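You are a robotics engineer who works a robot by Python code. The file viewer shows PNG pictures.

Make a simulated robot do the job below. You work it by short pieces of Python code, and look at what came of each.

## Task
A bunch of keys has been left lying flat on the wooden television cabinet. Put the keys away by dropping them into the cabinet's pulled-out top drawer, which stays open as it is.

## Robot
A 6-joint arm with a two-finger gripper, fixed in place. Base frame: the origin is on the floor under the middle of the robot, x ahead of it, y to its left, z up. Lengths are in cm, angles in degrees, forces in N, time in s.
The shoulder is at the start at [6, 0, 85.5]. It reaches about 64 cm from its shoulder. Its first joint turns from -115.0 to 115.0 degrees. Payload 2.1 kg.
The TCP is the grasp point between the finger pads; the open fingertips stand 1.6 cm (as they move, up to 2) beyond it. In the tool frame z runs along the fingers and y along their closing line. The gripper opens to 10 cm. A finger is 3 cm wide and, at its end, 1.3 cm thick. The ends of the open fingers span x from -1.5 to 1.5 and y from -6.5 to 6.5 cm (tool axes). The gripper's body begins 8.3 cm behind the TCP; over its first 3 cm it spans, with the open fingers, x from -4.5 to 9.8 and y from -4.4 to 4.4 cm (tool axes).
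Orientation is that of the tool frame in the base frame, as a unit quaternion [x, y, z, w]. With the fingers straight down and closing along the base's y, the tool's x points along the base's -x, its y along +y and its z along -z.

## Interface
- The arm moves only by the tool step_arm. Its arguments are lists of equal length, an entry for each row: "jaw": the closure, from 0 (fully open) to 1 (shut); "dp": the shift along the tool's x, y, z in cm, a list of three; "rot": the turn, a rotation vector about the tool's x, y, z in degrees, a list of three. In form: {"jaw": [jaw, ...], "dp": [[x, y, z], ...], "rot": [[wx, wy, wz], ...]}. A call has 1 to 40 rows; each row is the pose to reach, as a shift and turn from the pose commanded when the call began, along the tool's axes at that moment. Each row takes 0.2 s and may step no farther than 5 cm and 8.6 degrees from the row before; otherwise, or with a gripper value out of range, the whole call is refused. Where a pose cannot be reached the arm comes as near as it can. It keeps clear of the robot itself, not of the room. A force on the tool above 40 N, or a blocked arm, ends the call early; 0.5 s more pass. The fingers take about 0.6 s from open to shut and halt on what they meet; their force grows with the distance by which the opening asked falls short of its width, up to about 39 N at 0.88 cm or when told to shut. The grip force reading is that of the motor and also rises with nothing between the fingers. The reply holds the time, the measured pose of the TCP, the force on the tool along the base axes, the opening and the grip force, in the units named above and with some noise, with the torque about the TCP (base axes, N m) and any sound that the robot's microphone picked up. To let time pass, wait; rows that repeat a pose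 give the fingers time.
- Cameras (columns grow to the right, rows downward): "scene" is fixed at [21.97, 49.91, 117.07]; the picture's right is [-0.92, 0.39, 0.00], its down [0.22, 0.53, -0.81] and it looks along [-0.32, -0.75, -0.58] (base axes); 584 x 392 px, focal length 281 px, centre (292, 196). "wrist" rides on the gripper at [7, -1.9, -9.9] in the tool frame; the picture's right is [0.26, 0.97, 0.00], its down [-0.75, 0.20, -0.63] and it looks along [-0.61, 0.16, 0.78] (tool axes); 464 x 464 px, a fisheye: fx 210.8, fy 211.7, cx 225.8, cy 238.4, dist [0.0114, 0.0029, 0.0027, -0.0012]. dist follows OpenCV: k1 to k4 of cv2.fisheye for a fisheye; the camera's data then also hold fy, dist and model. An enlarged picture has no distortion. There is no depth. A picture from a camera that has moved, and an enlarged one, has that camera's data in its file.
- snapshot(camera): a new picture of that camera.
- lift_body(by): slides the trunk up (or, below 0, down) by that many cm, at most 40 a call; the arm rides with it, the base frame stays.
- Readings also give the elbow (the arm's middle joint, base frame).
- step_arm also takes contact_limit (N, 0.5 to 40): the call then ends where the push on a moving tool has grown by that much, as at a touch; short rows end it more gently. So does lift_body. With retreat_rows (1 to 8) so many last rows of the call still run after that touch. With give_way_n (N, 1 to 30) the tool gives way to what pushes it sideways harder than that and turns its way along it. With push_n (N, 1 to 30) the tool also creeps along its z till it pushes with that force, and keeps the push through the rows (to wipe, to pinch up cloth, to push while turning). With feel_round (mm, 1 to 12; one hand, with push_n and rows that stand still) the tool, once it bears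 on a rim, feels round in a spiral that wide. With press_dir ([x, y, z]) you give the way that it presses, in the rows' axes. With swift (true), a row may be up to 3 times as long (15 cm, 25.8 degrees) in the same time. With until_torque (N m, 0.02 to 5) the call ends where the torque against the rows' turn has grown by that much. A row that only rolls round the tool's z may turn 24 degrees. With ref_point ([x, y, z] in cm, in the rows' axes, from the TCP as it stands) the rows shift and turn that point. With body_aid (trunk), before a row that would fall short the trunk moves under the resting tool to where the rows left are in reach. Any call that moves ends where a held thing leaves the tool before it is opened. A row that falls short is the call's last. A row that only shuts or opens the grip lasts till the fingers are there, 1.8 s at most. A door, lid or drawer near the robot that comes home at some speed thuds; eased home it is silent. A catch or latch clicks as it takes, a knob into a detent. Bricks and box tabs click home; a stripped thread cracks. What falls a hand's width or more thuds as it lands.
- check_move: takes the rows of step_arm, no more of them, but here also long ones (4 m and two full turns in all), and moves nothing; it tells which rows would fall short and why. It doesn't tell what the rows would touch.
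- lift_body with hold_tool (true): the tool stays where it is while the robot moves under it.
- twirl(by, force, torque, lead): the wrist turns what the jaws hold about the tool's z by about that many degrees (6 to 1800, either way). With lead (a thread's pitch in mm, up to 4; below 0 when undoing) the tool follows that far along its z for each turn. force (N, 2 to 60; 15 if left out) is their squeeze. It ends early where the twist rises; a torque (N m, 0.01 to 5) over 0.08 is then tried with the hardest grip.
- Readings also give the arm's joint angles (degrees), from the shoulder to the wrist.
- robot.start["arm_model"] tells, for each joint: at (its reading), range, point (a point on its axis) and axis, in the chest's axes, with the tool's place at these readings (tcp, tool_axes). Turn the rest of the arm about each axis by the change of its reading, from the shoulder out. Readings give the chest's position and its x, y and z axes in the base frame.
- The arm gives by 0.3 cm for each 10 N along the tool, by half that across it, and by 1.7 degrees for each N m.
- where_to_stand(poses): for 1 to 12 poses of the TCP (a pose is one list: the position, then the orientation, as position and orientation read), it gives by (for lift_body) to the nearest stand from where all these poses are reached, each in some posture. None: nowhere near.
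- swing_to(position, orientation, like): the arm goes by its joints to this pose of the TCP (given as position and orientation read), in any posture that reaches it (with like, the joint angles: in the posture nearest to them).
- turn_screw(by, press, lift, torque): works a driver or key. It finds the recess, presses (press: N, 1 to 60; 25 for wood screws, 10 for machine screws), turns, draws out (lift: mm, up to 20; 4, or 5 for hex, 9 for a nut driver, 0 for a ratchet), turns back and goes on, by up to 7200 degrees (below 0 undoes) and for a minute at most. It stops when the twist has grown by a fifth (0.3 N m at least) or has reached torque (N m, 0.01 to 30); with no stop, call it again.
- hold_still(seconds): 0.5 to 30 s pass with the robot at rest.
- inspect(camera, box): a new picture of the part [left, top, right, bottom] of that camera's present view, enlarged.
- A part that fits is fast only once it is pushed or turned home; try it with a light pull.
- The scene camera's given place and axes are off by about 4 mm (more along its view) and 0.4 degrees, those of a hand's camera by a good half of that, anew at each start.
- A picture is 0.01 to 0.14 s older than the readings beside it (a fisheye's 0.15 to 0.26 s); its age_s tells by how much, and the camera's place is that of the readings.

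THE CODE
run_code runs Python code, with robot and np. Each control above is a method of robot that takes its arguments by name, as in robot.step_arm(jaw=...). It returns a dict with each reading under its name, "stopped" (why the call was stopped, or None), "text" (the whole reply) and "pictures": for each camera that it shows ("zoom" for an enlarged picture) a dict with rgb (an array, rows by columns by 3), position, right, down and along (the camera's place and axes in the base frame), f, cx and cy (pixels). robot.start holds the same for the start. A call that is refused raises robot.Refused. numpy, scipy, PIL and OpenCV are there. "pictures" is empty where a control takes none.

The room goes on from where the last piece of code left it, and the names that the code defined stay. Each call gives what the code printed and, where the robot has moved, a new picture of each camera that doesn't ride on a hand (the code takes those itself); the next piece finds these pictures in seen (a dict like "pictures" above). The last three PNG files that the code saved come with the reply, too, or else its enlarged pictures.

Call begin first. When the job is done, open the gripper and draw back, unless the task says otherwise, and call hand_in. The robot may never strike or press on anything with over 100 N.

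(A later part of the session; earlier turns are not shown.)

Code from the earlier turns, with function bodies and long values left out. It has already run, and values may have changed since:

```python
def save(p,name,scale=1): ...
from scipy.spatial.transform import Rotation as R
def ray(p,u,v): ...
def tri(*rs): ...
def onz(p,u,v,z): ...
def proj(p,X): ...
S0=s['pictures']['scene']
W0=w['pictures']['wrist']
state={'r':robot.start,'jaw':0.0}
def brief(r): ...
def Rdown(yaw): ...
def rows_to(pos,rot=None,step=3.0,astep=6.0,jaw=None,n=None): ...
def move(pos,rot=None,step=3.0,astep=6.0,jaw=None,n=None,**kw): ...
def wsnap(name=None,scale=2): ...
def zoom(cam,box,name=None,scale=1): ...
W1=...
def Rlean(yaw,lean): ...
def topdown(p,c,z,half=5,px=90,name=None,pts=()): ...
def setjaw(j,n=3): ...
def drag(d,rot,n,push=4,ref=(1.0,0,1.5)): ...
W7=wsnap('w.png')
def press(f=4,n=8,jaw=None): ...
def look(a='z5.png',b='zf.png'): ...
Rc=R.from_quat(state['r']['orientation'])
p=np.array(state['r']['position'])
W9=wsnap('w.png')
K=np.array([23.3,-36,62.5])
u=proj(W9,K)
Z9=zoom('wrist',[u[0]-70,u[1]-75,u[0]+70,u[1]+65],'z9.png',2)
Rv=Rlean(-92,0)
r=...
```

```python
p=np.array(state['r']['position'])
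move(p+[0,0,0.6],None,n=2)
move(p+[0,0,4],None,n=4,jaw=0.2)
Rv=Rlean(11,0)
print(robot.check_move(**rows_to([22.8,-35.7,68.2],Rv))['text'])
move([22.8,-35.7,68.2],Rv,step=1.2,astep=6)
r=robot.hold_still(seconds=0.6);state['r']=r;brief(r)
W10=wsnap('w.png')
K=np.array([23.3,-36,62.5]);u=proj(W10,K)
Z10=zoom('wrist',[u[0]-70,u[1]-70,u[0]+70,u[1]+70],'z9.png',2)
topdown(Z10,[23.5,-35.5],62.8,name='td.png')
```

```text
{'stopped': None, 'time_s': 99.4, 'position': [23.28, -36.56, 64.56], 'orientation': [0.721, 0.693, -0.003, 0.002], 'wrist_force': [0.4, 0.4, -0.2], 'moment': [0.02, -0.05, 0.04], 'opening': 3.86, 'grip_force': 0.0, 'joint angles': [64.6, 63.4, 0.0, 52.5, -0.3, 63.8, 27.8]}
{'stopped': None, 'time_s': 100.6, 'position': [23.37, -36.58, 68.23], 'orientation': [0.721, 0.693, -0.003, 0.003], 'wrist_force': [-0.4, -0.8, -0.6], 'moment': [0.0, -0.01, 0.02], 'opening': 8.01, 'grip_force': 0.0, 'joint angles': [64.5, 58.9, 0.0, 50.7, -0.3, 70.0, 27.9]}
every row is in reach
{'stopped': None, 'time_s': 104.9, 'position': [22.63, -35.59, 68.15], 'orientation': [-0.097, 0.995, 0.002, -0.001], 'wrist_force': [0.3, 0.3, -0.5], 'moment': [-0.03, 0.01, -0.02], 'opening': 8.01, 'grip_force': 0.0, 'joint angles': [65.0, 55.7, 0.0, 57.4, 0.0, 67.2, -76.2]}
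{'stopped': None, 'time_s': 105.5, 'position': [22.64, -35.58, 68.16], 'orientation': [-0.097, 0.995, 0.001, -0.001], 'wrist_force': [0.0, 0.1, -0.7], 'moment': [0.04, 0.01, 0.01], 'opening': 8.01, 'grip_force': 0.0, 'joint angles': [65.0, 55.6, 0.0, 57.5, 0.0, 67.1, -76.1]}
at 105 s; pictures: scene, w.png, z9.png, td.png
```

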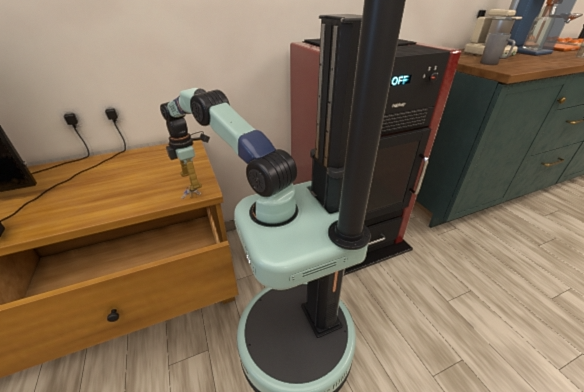

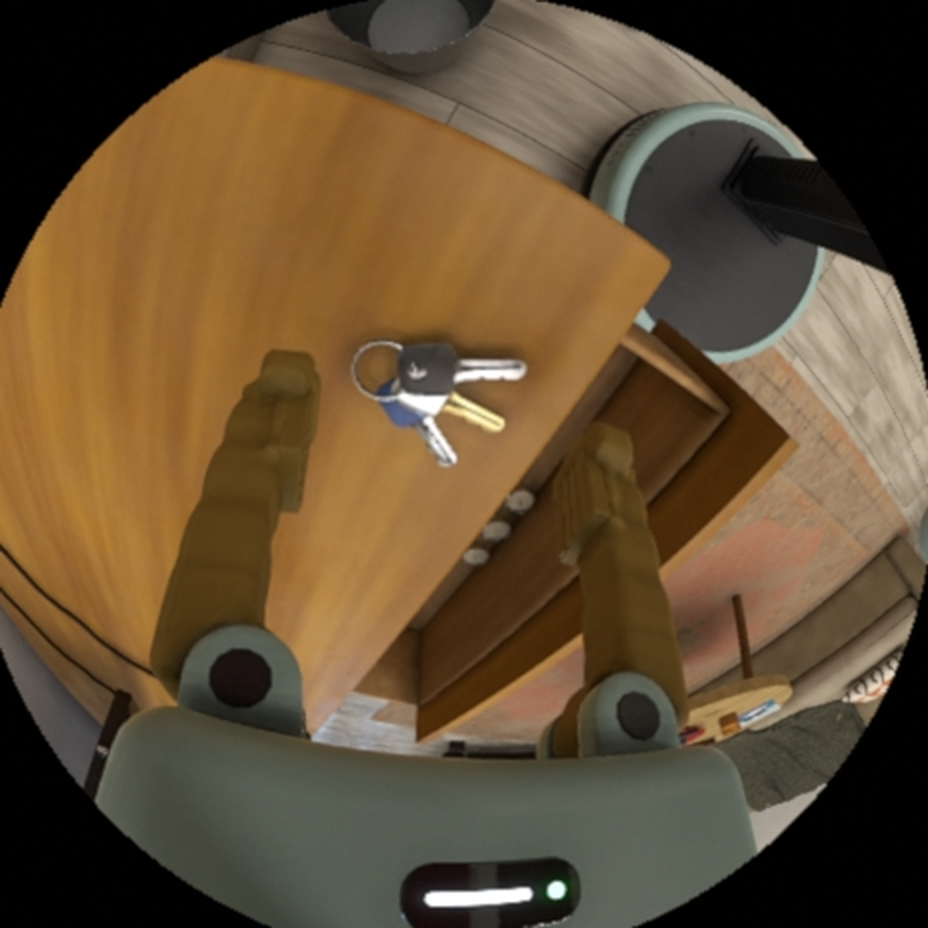

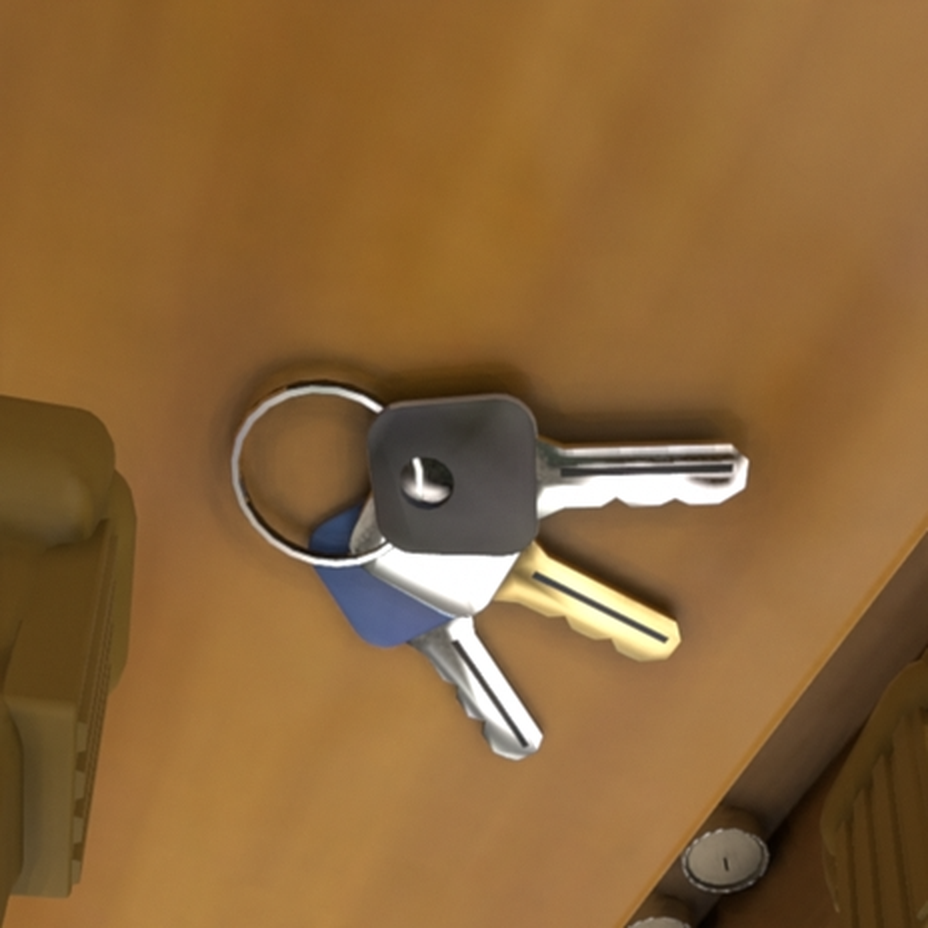

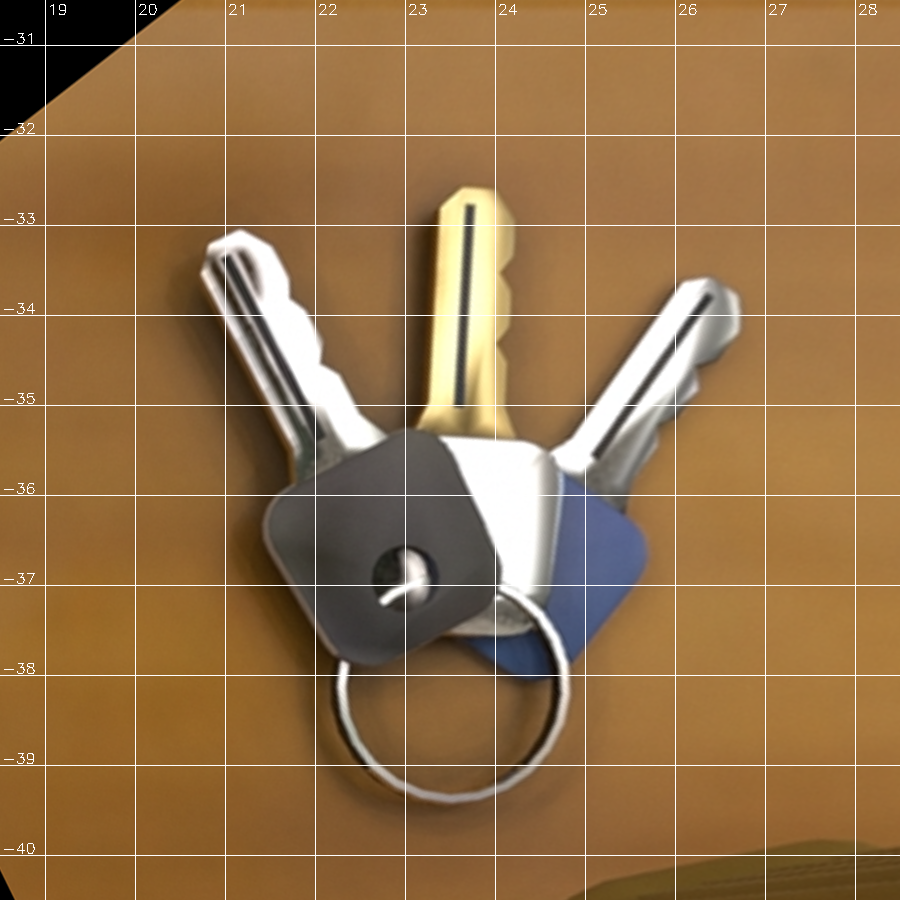

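```python
move([23.05,-36.05,65.2],Rv,step=1)
r=move([23.05,-36.05,63.4],Rv,n=14,contact_limit=2.5)
press(3,6)
Za=zoom('wrist',[110,110,340,340],'za.png',2)
for j in (0.28,0.32,0.36,0.395):
    r=setjaw(j)
    if r['grip_force']>5: break
Z8=zoom('wrist',[110,110,340,340],'z5.png',2)
u=proj(S0,np.array(state['r']['position']))
_=zoom('scene',[u[0]-27,u[1]-18,u[0]+27,u[1]+18],'zf.png',1.5)
```

```text
{'stopped': None, 'time_s': 106.7, 'position': [23.01, -36.12, 65.47], 'orientation': [-0.097, 0.995, 0.002, -0.001], 'wrist_force': [0.0, -0.7, 0.6], 'moment': [0.01, 0.0, -0.01], 'opening': 8.01, 'grip_force': 0.1, 'joint angles': [64.7, 60.8, 0.0, 55.1, 0.0, 64.3, -75.8]}
{'stopped': "stopped in row 12: the force on the tool changed by as much as was asked; the commanded pose now lies on the row's line, as far along as the tool got", 'time_s': 109.5, 'position': [23.03, -36.08, 63.93], 'orientation': [-0.097, 0.995, 0.0, 0.003], 'wrist_force': [-0.5, -0.4, -0.1], 'moment': [0.01, 0.01, -0.02], 'opening': 8.01, 'grip_force': 0.0, 'joint angles': [64.9, 62.5, 0.0, 56.0, 0.4, 61.3, -76.2]}
{'stopped': None, 'time_s': 110.9, 'position': [23.03, -36.08, 63.93], 'orientation': [-0.097, 0.995, 0.0, 0.003], 'wrist_force': [0.4, -1.0, 3.0], 'moment': [0.03, 0.03, 0.03], 'opening': 8.01, 'grip_force': 0.2, 'joint angles': [64.9, 62.6, 0.0, 55.9, 0.4, 61.4, -76.2]}
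{'stopped': None, 'time_s': 111.9, 'position': [22.91, -36.13, 63.95], 'orientation': [-0.097, 0.995, 0.0, 0.004], 'wrist_force': [1.9, 2.1, 5.2], 'moment': [0.02, 0.02, -0.01], 'opening': 7.15, 'grip_force': 0.0, 'joint angles': [64.9, 62.6, 0.0, 55.8, 0.4, 61.5, -76.2]}
{'stopped': None, 'time_s': 113.1, 'position': [22.9, -36.14, 63.97], 'orientation': [-0.097, 0.995, 0.0, 0.002], 'wrist_force': [0.0, -0.9, 5.2], 'moment': [0.07, 0.06, 0.02], 'opening': 6.77, 'grip_force': 0.0, 'joint angles': [64.9, 62.5, 0.0, 56.0, 0.4, 61.5, -76.2]}
{'stopped': None, 'time_s': 114.5, 'position': [23.01, -36.16, 64.25], 'orientation': [-0.096, 0.995, -0.004, 0.004], 'wrist_force': [-0.4, 0.4, 7.4], 'moment': [-0.11, 0.01, -0.01], 'opening': 6.39, 'grip_force': 2.0, 'joint angles': [64.9, 62.1, 0.0, 56.6, 0.4, 60.9, -76.2]}
{'stopped': None, 'time_s': 115.5, 'position': [23.06, -36.04, 64.32], 'orientation': [-0.097, 0.995, -0.008, 0.0], 'wrist_force': [-1.4, 1.2, 11.9], 'moment': [-0.35, -0.06, 0.0], 'opening': 6.15, 'grip_force': 4.8, 'joint angles': [64.6, 61.4, 0.0, 57.4, -0.2, 60.4, -75.6]}
at 116 s; pictures: scene, za.png, z5.png, zf.png
```

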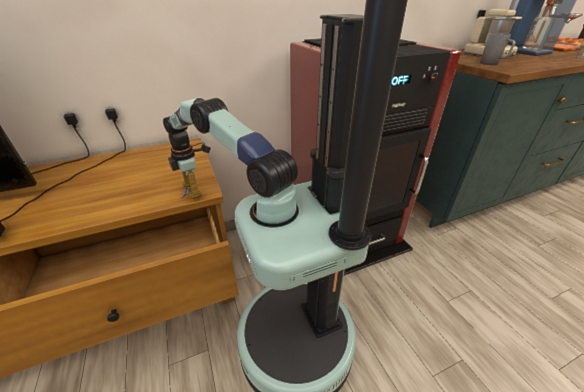

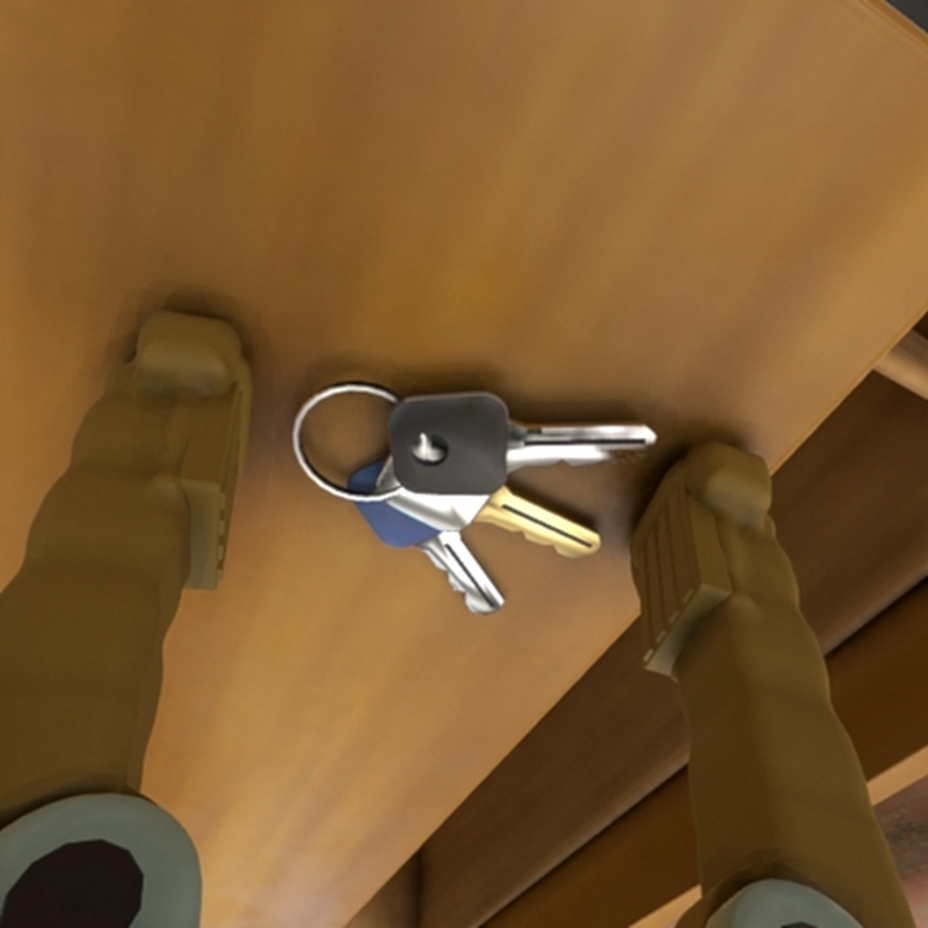

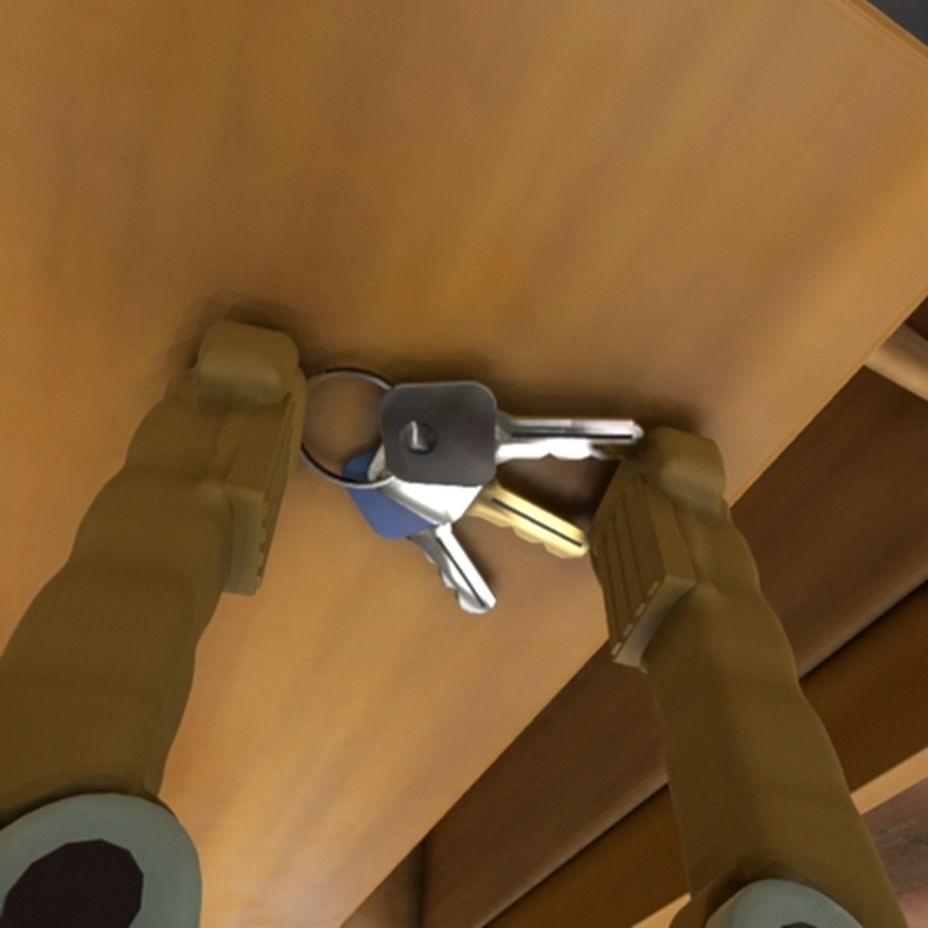

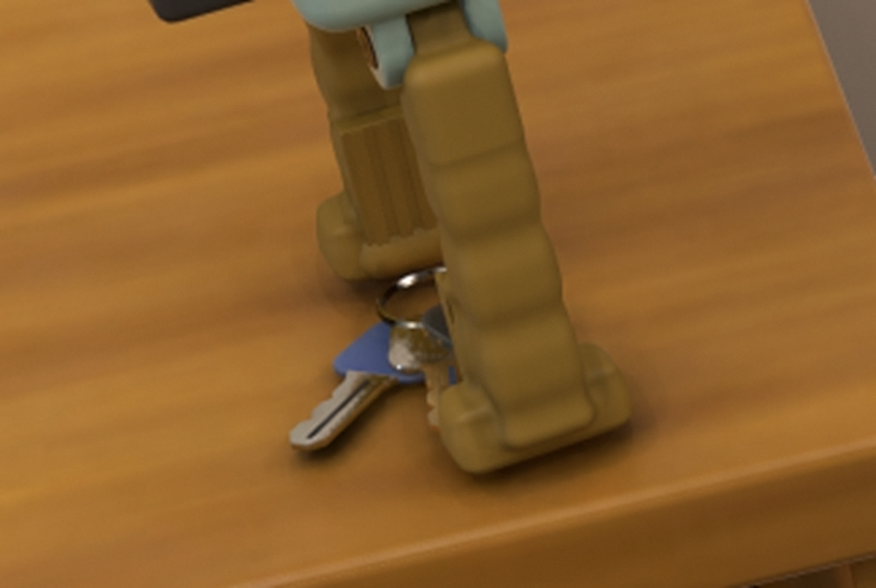

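```python
p=np.array(state['r']['position'])
move(p+[0,0,0.4],None,n=3,jaw=0.3)
move(p+[0,0,4],None,n=4,jaw=0.2)
r=robot.hold_still(seconds=0.6);state['r']=r;brief(r)
W11=wsnap('w.png')
u=proj(W11,K)
Z11=zoom('wrist',[u[0]-70,u[1]-70,u[0]+70,u[1]+70])
topdown(Z11,[23.5,-34],62.5,name='td.png')
tl=[((612,318),(703,204),(337,267)),((637,347),(746,232),(331,305)),((657,373),(783,258),(326,340))]
for a,b,c in tl: print('tea',tri(ray(W1,a[0]/2,a[1]/2),ray(W9,b[0]/2,b[1]/2),ray(W0,c[0]/2,c[1]/2)))
print('top corner',tri(ray(W9,250/2,190/2),ray(W10,671/2,263/2),ray(W7,288/2,53/2)))
print('edge W9',[onz(W9,a/2,b/2,61.9) for a,b in((250,190),(400,206),(600,272),(800,372))])
print('edge W10',[onz(W10,a/2,b/2,61.9) for a,b in((671,263),(620,343),(500,500),(400,630))])
print('side wall / front corner',tri(ray(W1,547/2,122/2),ray(W10,725/2,412/2),ray(W0,425/2,90/2)))
print('bottom corner',tri(ray(W1,527/2,148/2),ray(W9,478/2,28/2)))
print('far corner',tri(ray(W1,750/2,435/2),ray(W9,897/2,293/2)))
```

```text
{'stopped': None, 'time_s': 116.2, 'position': [23.06, -36.09, 64.34], 'orientation': [-0.096, 0.995, -0.003, 0.001], 'wrist_force': [0.4, 1.0, 4.7], 'moment': [-0.15, -0.04, -0.02], 'opening': 7.05, 'grip_force': 0.2, 'joint angles': [64.8, 61.9, 0.0, 56.2, 0.0, 61.5, -75.9]}
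{'stopped': None, 'time_s': 117.4, 'position': [23.0, -36.02, 68.16], 'orientation': [-0.097, 0.995, 0.0, 0.005], 'wrist_force': [-0.8, 0.7, 0.5], 'moment': [0.0, 0.02, -0.01], 'opening': 8.05, 'grip_force': 0.0, 'joint angles': [65.1, 57.3, 0.0, 54.2, 0.5, 68.4, -76.3]}
{'stopped': None, 'time_s': 118.0, 'position': [23.0, -36.01, 68.12], 'orientation': [-0.097, 0.995, 0.001, 0.004], 'wrist_force': [0.5, 0.1, -0.5], 'moment': [-0.03, -0.01, 0.02], 'opening': 8.05, 'grip_force': 0.0, 'joint angles': [65.1, 57.4, 0.0, 54.2, 0.5, 68.4, -76.3]}
tea (array([ 44.13, -21.21,  38.32]), [0.46, 0.32, 0.15])
tea (array([ 50.29, -21.25,  38.14]), [0.48, 0.34, 0.15])
tea (array([ 56.16, -21.32,  38.22]), [0.67, 0.45, 0.23])
top corner (array([ 14.07, -29.99,  62.01]), [0.08, 0.15, 0.18])
edge W9 [array([ 14.07, -29.93,  61.9 ]), array([ 19.79, -29.71,  61.9 ]), array([ 27.58, -29.9 ,  61.9 ]), array([ 40.1 , -29.76,  61.9 ])]
edge W10 [array([ 14.19, -30.01,  61.9 ]), array([ 18.24, -29.88,  61.9 ]), array([ 28.08, -30.13,  61.9 ]), array([ 42.58, -30.06,  61.9 ])]
side wall / front corner (array([ 19.22, -13.13,  52.51]), [0.16, 0.16, 0.16])
bottom corner (array([ 20.  , -14.5 ,  41.51]), [0.33, 0.33])
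far corner (array([ 75.62, -14.98,  41.29]), [0.75, 0.75])
at 118 s; pictures: scene, w.png, td.png
```

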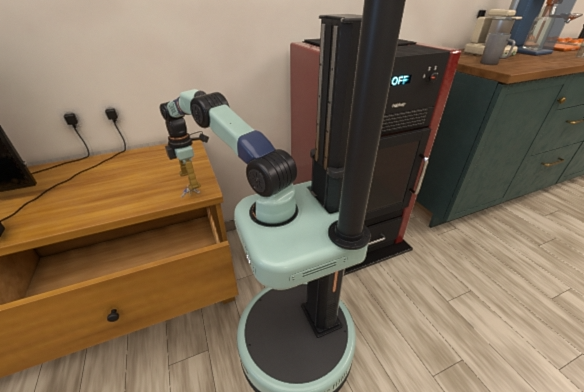

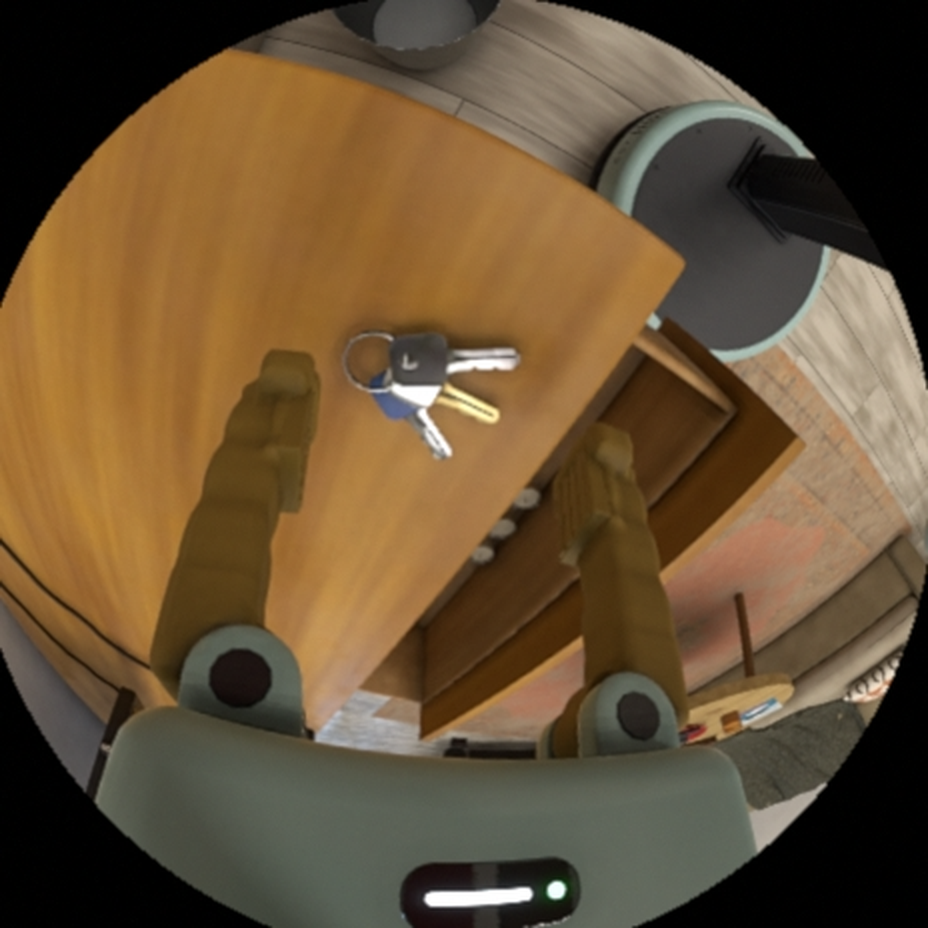

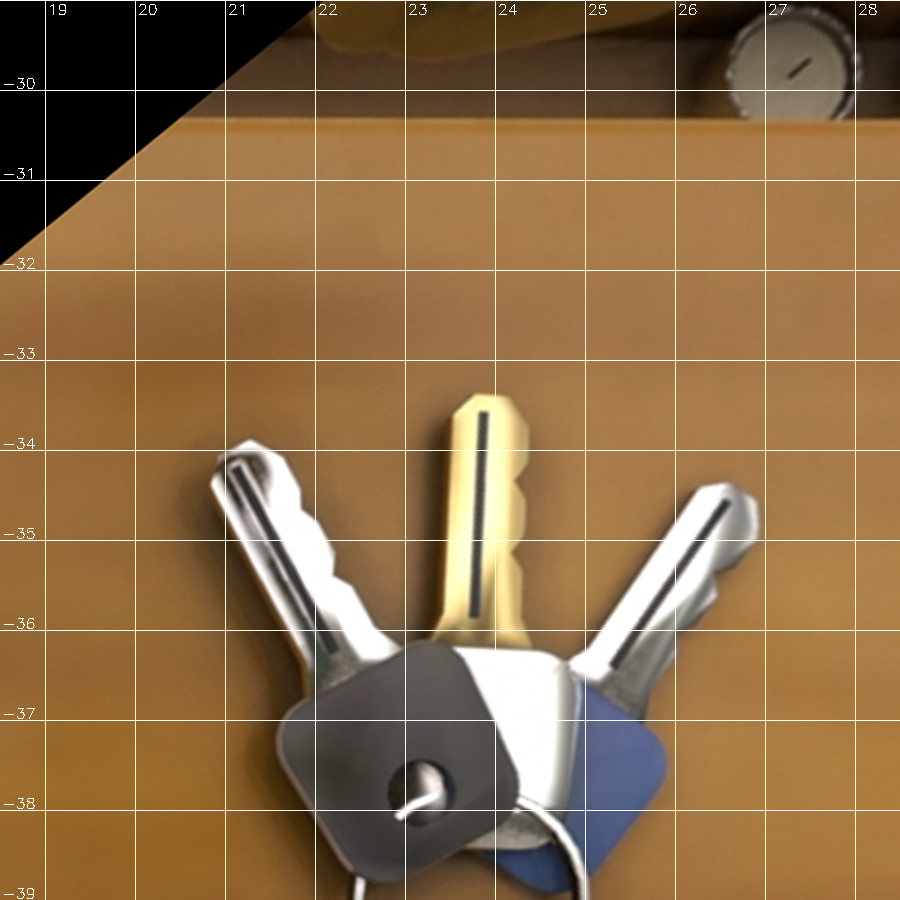

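```python
Rv=Rlean(17,0);d=np.array([np.cos(np.radians(17)),np.sin(np.radians(17)),0])
move([19.2,-38.0,66.5],Rv,step=1,astep=3,jaw=0.76)
r=move([19.2,-38.0,63.4],Rv,n=20,contact_limit=2)
Za=zoom('wrist',[110,110,340,340],'za.png',2)
r=drag(d*3,Rv,14,push=2)
Z8=zoom('wrist',[110,110,340,340],'z5.png',2)
u=proj(S0,np.array(state['r']['position']))
_=zoom('scene',[u[0]-33,u[1]-18,u[0]+21,u[1]+18],'zf.png',1.5)
```

```text
{'stopped': None, 'time_s': 119.6, 'position': [19.18, -38.07, 66.47], 'orientation': [-0.145, 0.989, 0.001, -0.004], 'wrist_force': [-0.3, 0.0, 1.2], 'moment': [0.0, 0.03, 0.02], 'opening': 2.4, 'grip_force': 0.0, 'joint angles': [70.7, 61.2, 0.0, 51.1, -0.4, 67.9, -87.2]}
{'stopped': "stopped in row 19: the force on the tool changed by as much as was asked; the commanded pose now lies on the row's line, as far along as the tool got", 'time_s': 123.9, 'position': [19.1, -37.99, 64.04], 'orientation': [-0.148, 0.989, -0.001, 0.0], 'wrist_force': [-0.1, 0.9, -0.2], 'moment': [0.0, -0.02, 0.01], 'opening': 2.4, 'grip_force': 0.1, 'joint angles': [70.9, 63.6, 0.0, 53.8, 0.0, 62.6, -88.0]}
{'stopped': None, 'time_s': 127.0, 'position': [22.08, -37.19, 63.91], 'orientation': [-0.149, 0.989, -0.001, 0.0], 'wrist_force': [-1.9, -1.6, 2.2], 'moment': [0.05, 0.05, 0.04], 'opening': 2.4, 'grip_force': 0.0, 'joint angles': [66.6, 64.5, 0.0, 51.9, -0.1, 63.6, -83.8]}
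at 127 s; pictures: scene, za.png, z5.png, zf.png
```

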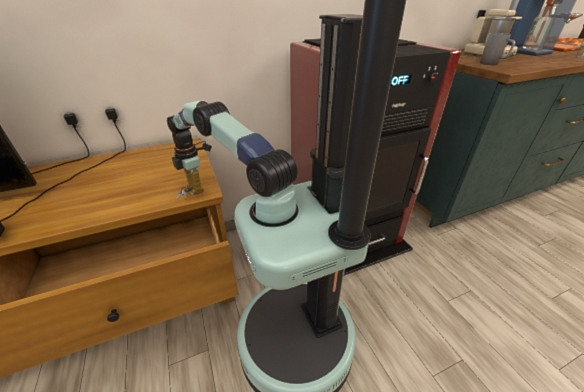

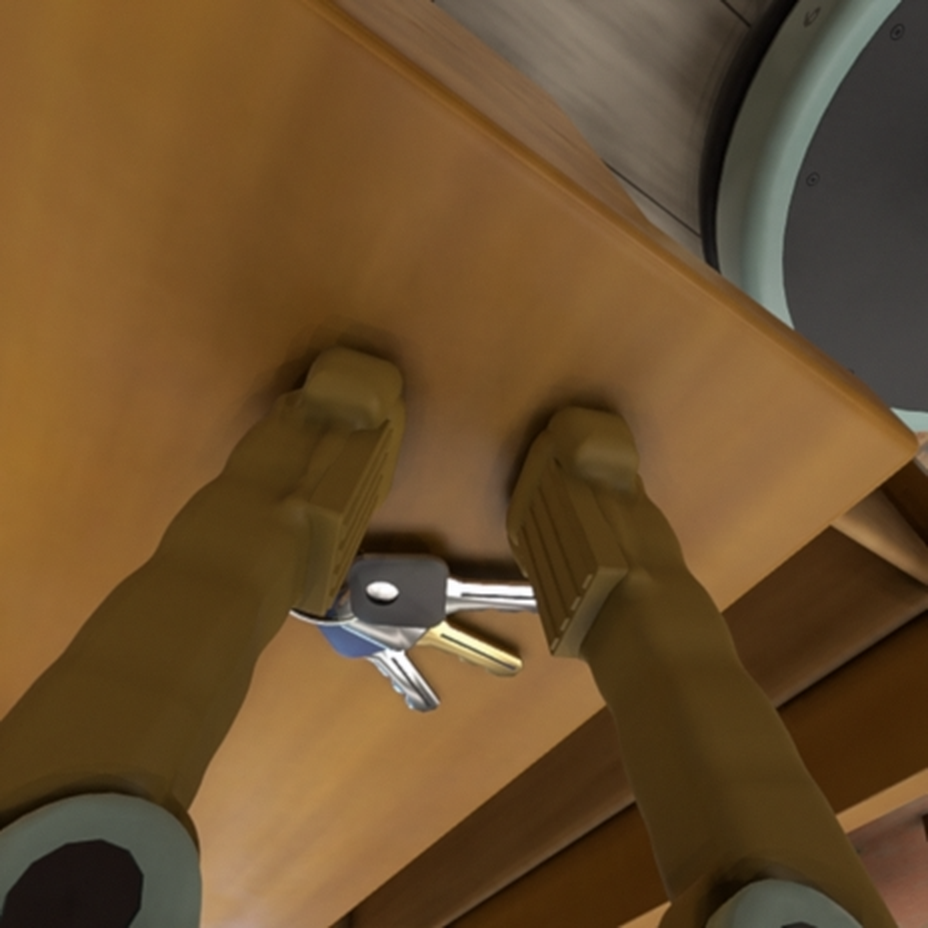

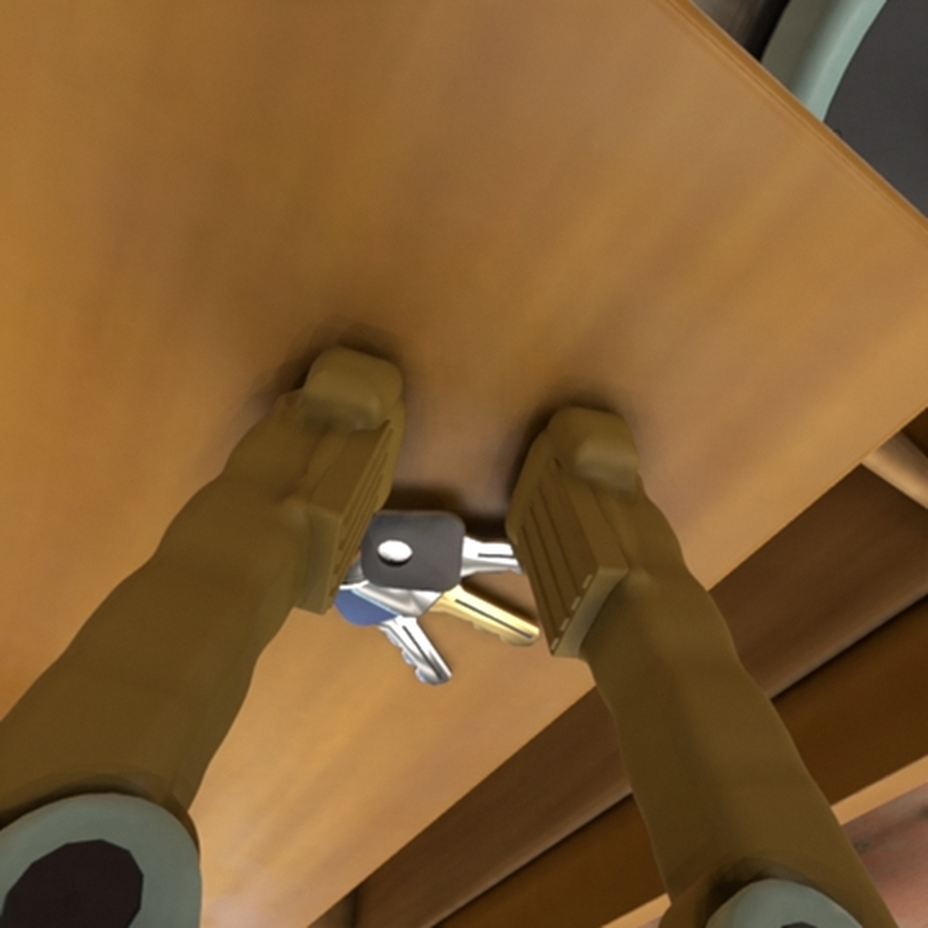

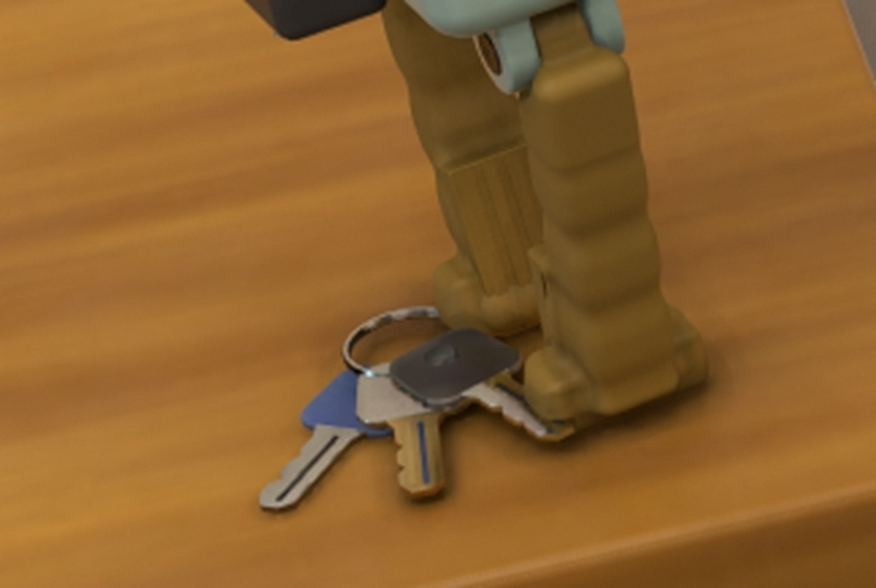

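```python
r=drag(d*3.2,Rv,14,push=2)
p=np.array(state['r']['position'])
move(p-d*0.8+[0,0,0.3],None,n=3)
move(p-d*0.8+[0,0,4],None,n=4)
Rv=Rlean(-90,8)
move([28,-35,68.5],Rv,step=1.2,astep=6,jaw=0.38)
r=robot.hold_still(seconds=0.6);state['r']=r;brief(r)
W12=wsnap('w.png')
K=np.array([28.5,-34.5,62.5]);u=proj(W12,K)
Z12=zoom('wrist',[u[0]-80,u[1]-85,u[0]+80,u[1]+75])
_=topdown(Z12,[28.5,-34.3],62.5,name='td.png')
```

```text
{'stopped': None, 'time_s': 130.3, 'position': [25.18, -36.08, 63.84], 'orientation': [-0.149, 0.989, -0.001, 0.0], 'wrist_force': [-0.2, -1.2, 0.5], 'moment': [0.04, -0.03, -0.01], 'opening': 2.4, 'grip_force': 0.1, 'joint angles': [62.1, 66.9, 0.0, 46.9, -0.1, 66.1, -79.2]}
{'stopped': None, 'time_s': 131.3, 'position': [24.36, -36.46, 64.21], 'orientation': [-0.148, 0.989, -0.001, 0.0], 'wrist_force': [0.2, -0.8, 0.4], 'moment': [0.02, 0.02, -0.02], 'opening': 2.4, 'grip_force': 0.1, 'joint angles': [63.3, 65.8, 0.0, 48.4, 0.0, 65.7, -80.4]}
{'stopped': None, 'time_s': 132.4, 'position': [24.45, -36.29, 67.78], 'orientation': [-0.149, 0.989, -0.002, 0.0], 'wrist_force': [0.3, -0.4, 0.2], 'moment': [0.02, 0.0, 0.02], 'opening': 2.4, 'grip_force': 0.1, 'joint angles': [63.0, 61.2, 0.0, 47.1, 0.0, 71.4, -80.1]}
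{'stopped': None, 'time_s': 136.4, 'position': [27.98, -34.98, 68.5], 'orientation': [0.708, 0.703, -0.049, 0.049], 'wrist_force': [0.3, -0.2, 0.9], 'moment': [-0.03, -0.03, 0.03], 'opening': 6.19, 'grip_force': 0.1, 'joint angles': [55.4, 53.3, 0.0, 61.7, -5.4, 58.5, 37.5]}
{'stopped': None, 'time_s': 137.0, 'position': [27.96, -35.0, 68.5], 'orientation': [0.707, 0.704, -0.049, 0.049], 'wrist_force': [0.4, -0.5, -0.2], 'moment': [0.02, 0.0, 0.01], 'opening': 6.19, 'grip_force': 0.2, 'joint angles': [55.5, 53.3, 0.0, 61.7, -5.3, 58.5, 37.3]}
at 137 s; pictures: scene, w.png, td.png
```

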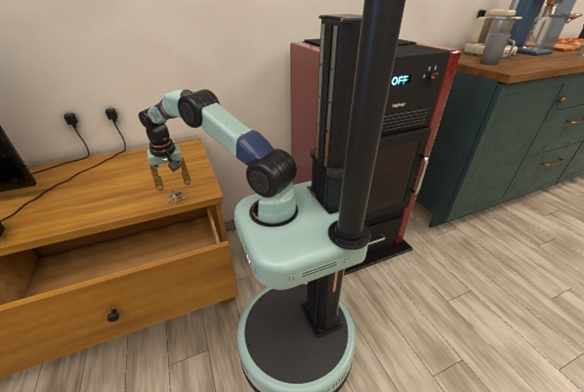

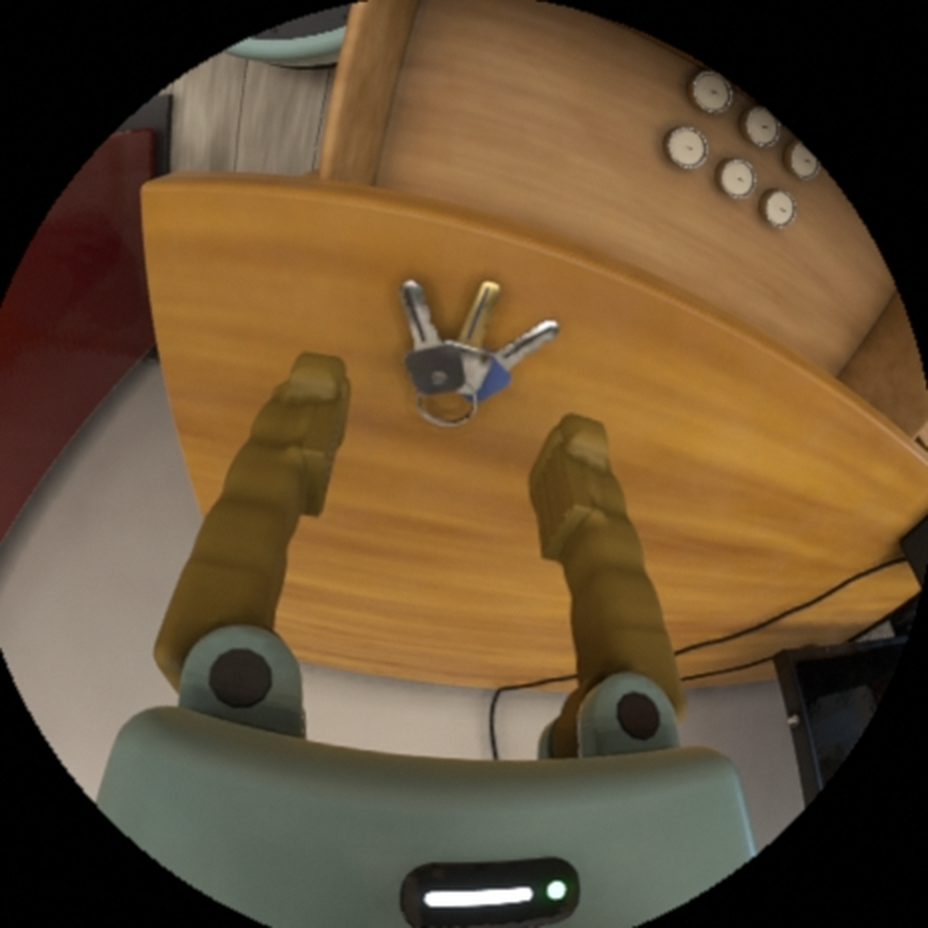

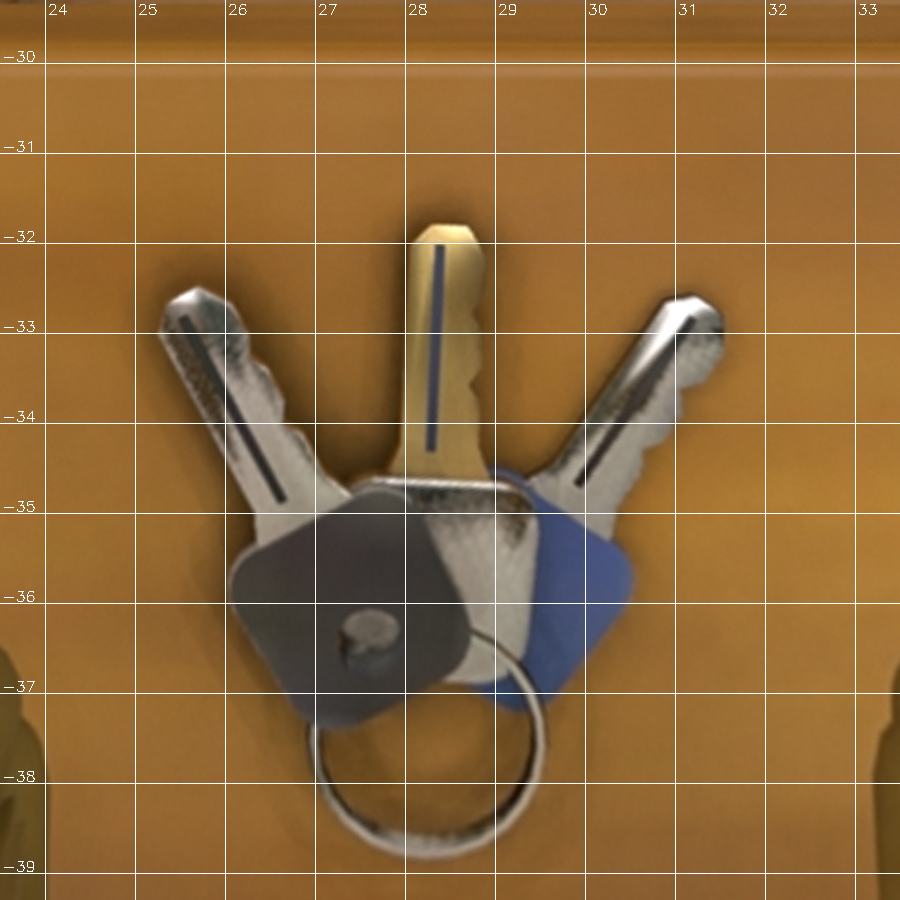

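```python
Rg=Rlean(-90,15.5)
move([28.35,-39.8,66],Rg,step=1,astep=3,jaw=0.73)
r=move([28.35,-39.8,63.6],Rg,n=18,contact_limit=2)
r=drag([0,4.8,0],Rg,24,push=2)
r=robot.hold_still(seconds=0.5);state['r']=r;brief(r)
def keymap(c=(28.4,-32.5),z=62.3,name='td.png'):
    W=wsnap();u=proj(W,[c[0],c[1],z])
    Z=zoom('wrist',[u[0]-100,max(0,u[1]-110),u[0]+100,max(0,u[1]-110)+200])
    topdown(Z,c,z,name=name);return Z
Z13=keymap()
u=proj(S0,np.array(state['r']['position']))
_=zoom('scene',[u[0]-27,u[1]-14,u[0]+27,u[1]+22],'zf.png',1.5)
```

```text
{'stopped': None, 'time_s': 138.5, 'position': [28.3, -39.75, 65.96], 'orientation': [0.701, 0.701, -0.092, 0.095], 'wrist_force': [0.3, -0.9, -0.6], 'moment': [0.0, 0.04, -0.02], 'opening': 2.73, 'grip_force': 0.1, 'joint angles': [56.8, 63.9, 0.0, 49.2, -10.0, 54.3, 38.1]}
{'stopped': "stopped in row 17: the force on the tool changed by as much as was asked; the commanded pose now lies on the row's line, as far along as the tool got", 'time_s': 142.3, 'position': [28.42, -39.85, 64.15], 'orientation': [0.7, 0.701, -0.096, 0.097], 'wrist_force': [-0.2, 0.0, 0.4], 'moment': [-0.04, -0.02, -0.01], 'opening': 2.73, 'grip_force': 0.1, 'joint angles': [56.5, 66.3, 0.0, 49.9, -11.0, 51.1, 39.4]}
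{'stopped': None, 'time_s': 147.6, 'position': [28.5, -35.01, 64.14], 'orientation': [0.7, 0.702, -0.095, 0.094], 'wrist_force': [-0.9, -2.7, 2.3], 'moment': [-0.21, -0.06, -0.08], 'opening': 2.73, 'grip_force': 0.1, 'joint angles': [52.5, 54.3, 0.0, 75.1, -14.7, 39.4, 47.9]}
{'stopped': None, 'time_s': 148.1, 'position': [28.51, -34.98, 64.14], 'orientation': [0.7, 0.701, -0.094, 0.092], 'wrist_force': [-0.1, -1.7, 3.1], 'moment': [-0.01, -0.03, -0.01], 'opening': 2.73, 'grip_force': 0.1, 'joint angles': [52.5, 54.3, 0.0, 75.2, -14.7, 39.4, 47.9]}
at 148 s; pictures: scene, td.png, zf.png
```

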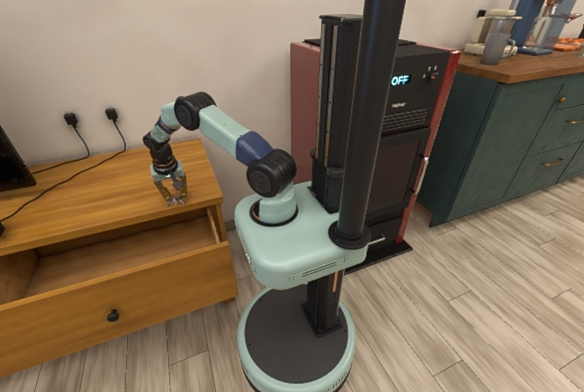

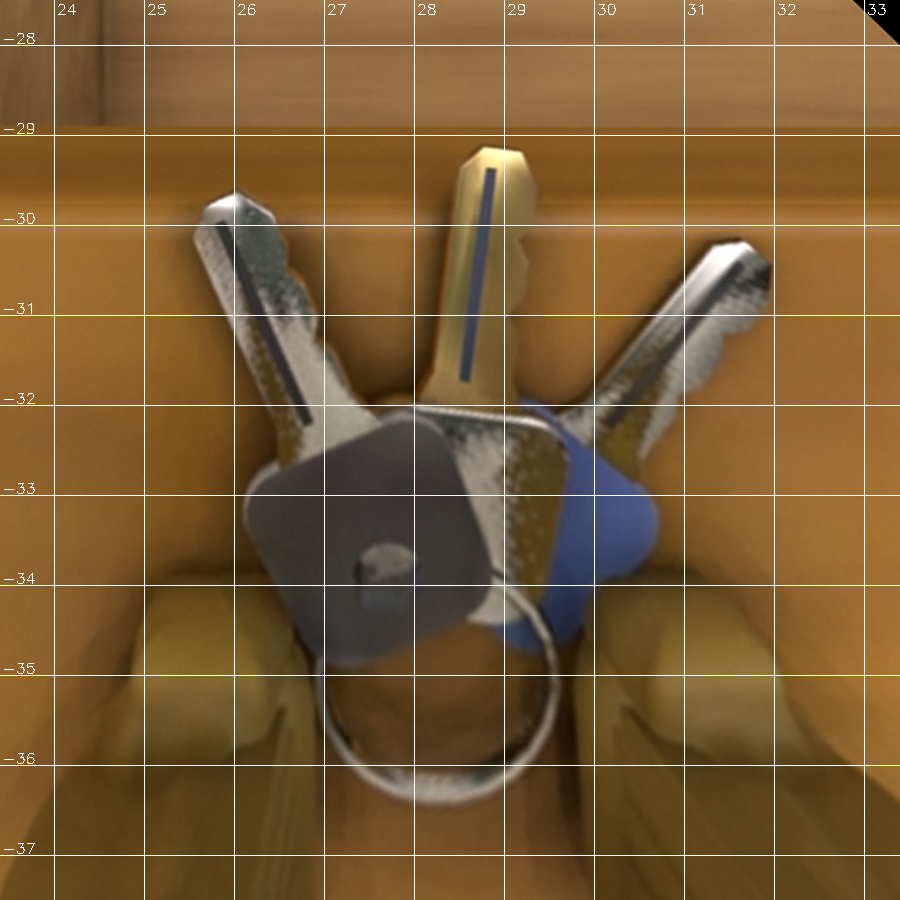

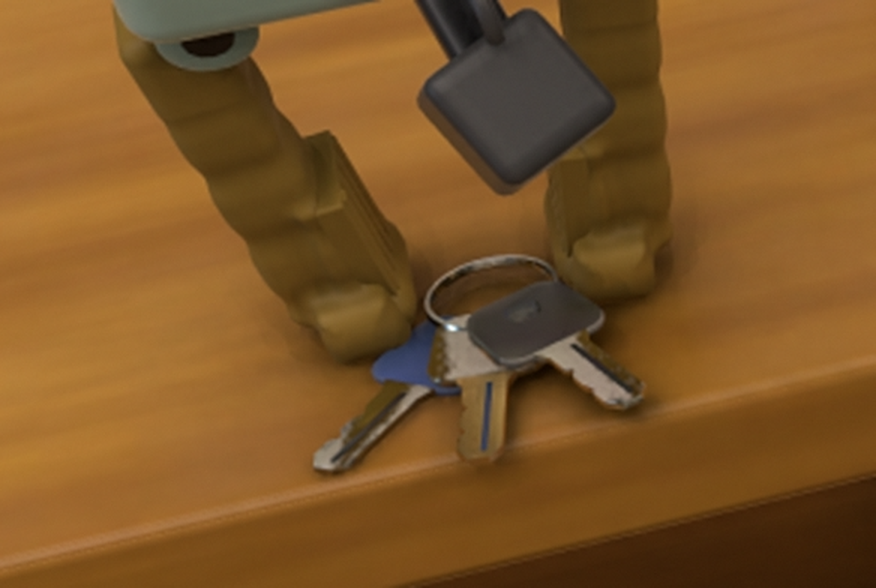

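```python
Rg=Rlean(-85,15.5)
r=drag([0,1.3,0],Rg,14,push=2)
r=robot.hold_still(seconds=0.5);state['r']=r;brief(r)
Z13=keymap((28.4,-31.5))
u=proj(S0,np.array(state['r']['position']))
_=zoom('scene',[u[0]-27,u[1]-14,u[0]+27,u[1]+22],'zf.png',1.5)
```

```text
{'stopped': None, 'time_s': 151.3, 'position': [28.53, -33.75, 64.15], 'orientation': [0.669, 0.73, -0.094, 0.102], 'wrist_force': [-0.1, -0.1, 0.9], 'moment': [0.0, 0.0, -0.01], 'opening': 2.73, 'grip_force': 0.4, 'joint angles': [51.5, 50.4, 0.0, 83.5, -16.0, 33.7, 45.9]}
{'stopped': None, 'time_s': 151.8, 'position': [28.53, -33.76, 64.15], 'orientation': [0.67, 0.729, -0.095, 0.102], 'wrist_force': [0.2, 0.4, 1.1], 'moment': [0.03, 0.0, 0.02], 'opening': 2.73, 'grip_force': 0.1, 'joint angles': [51.5, 50.5, 0.0, 83.4, -15.9, 33.7, 45.9]}
at 152 s; pictures: scene, td.png, zf.png
```

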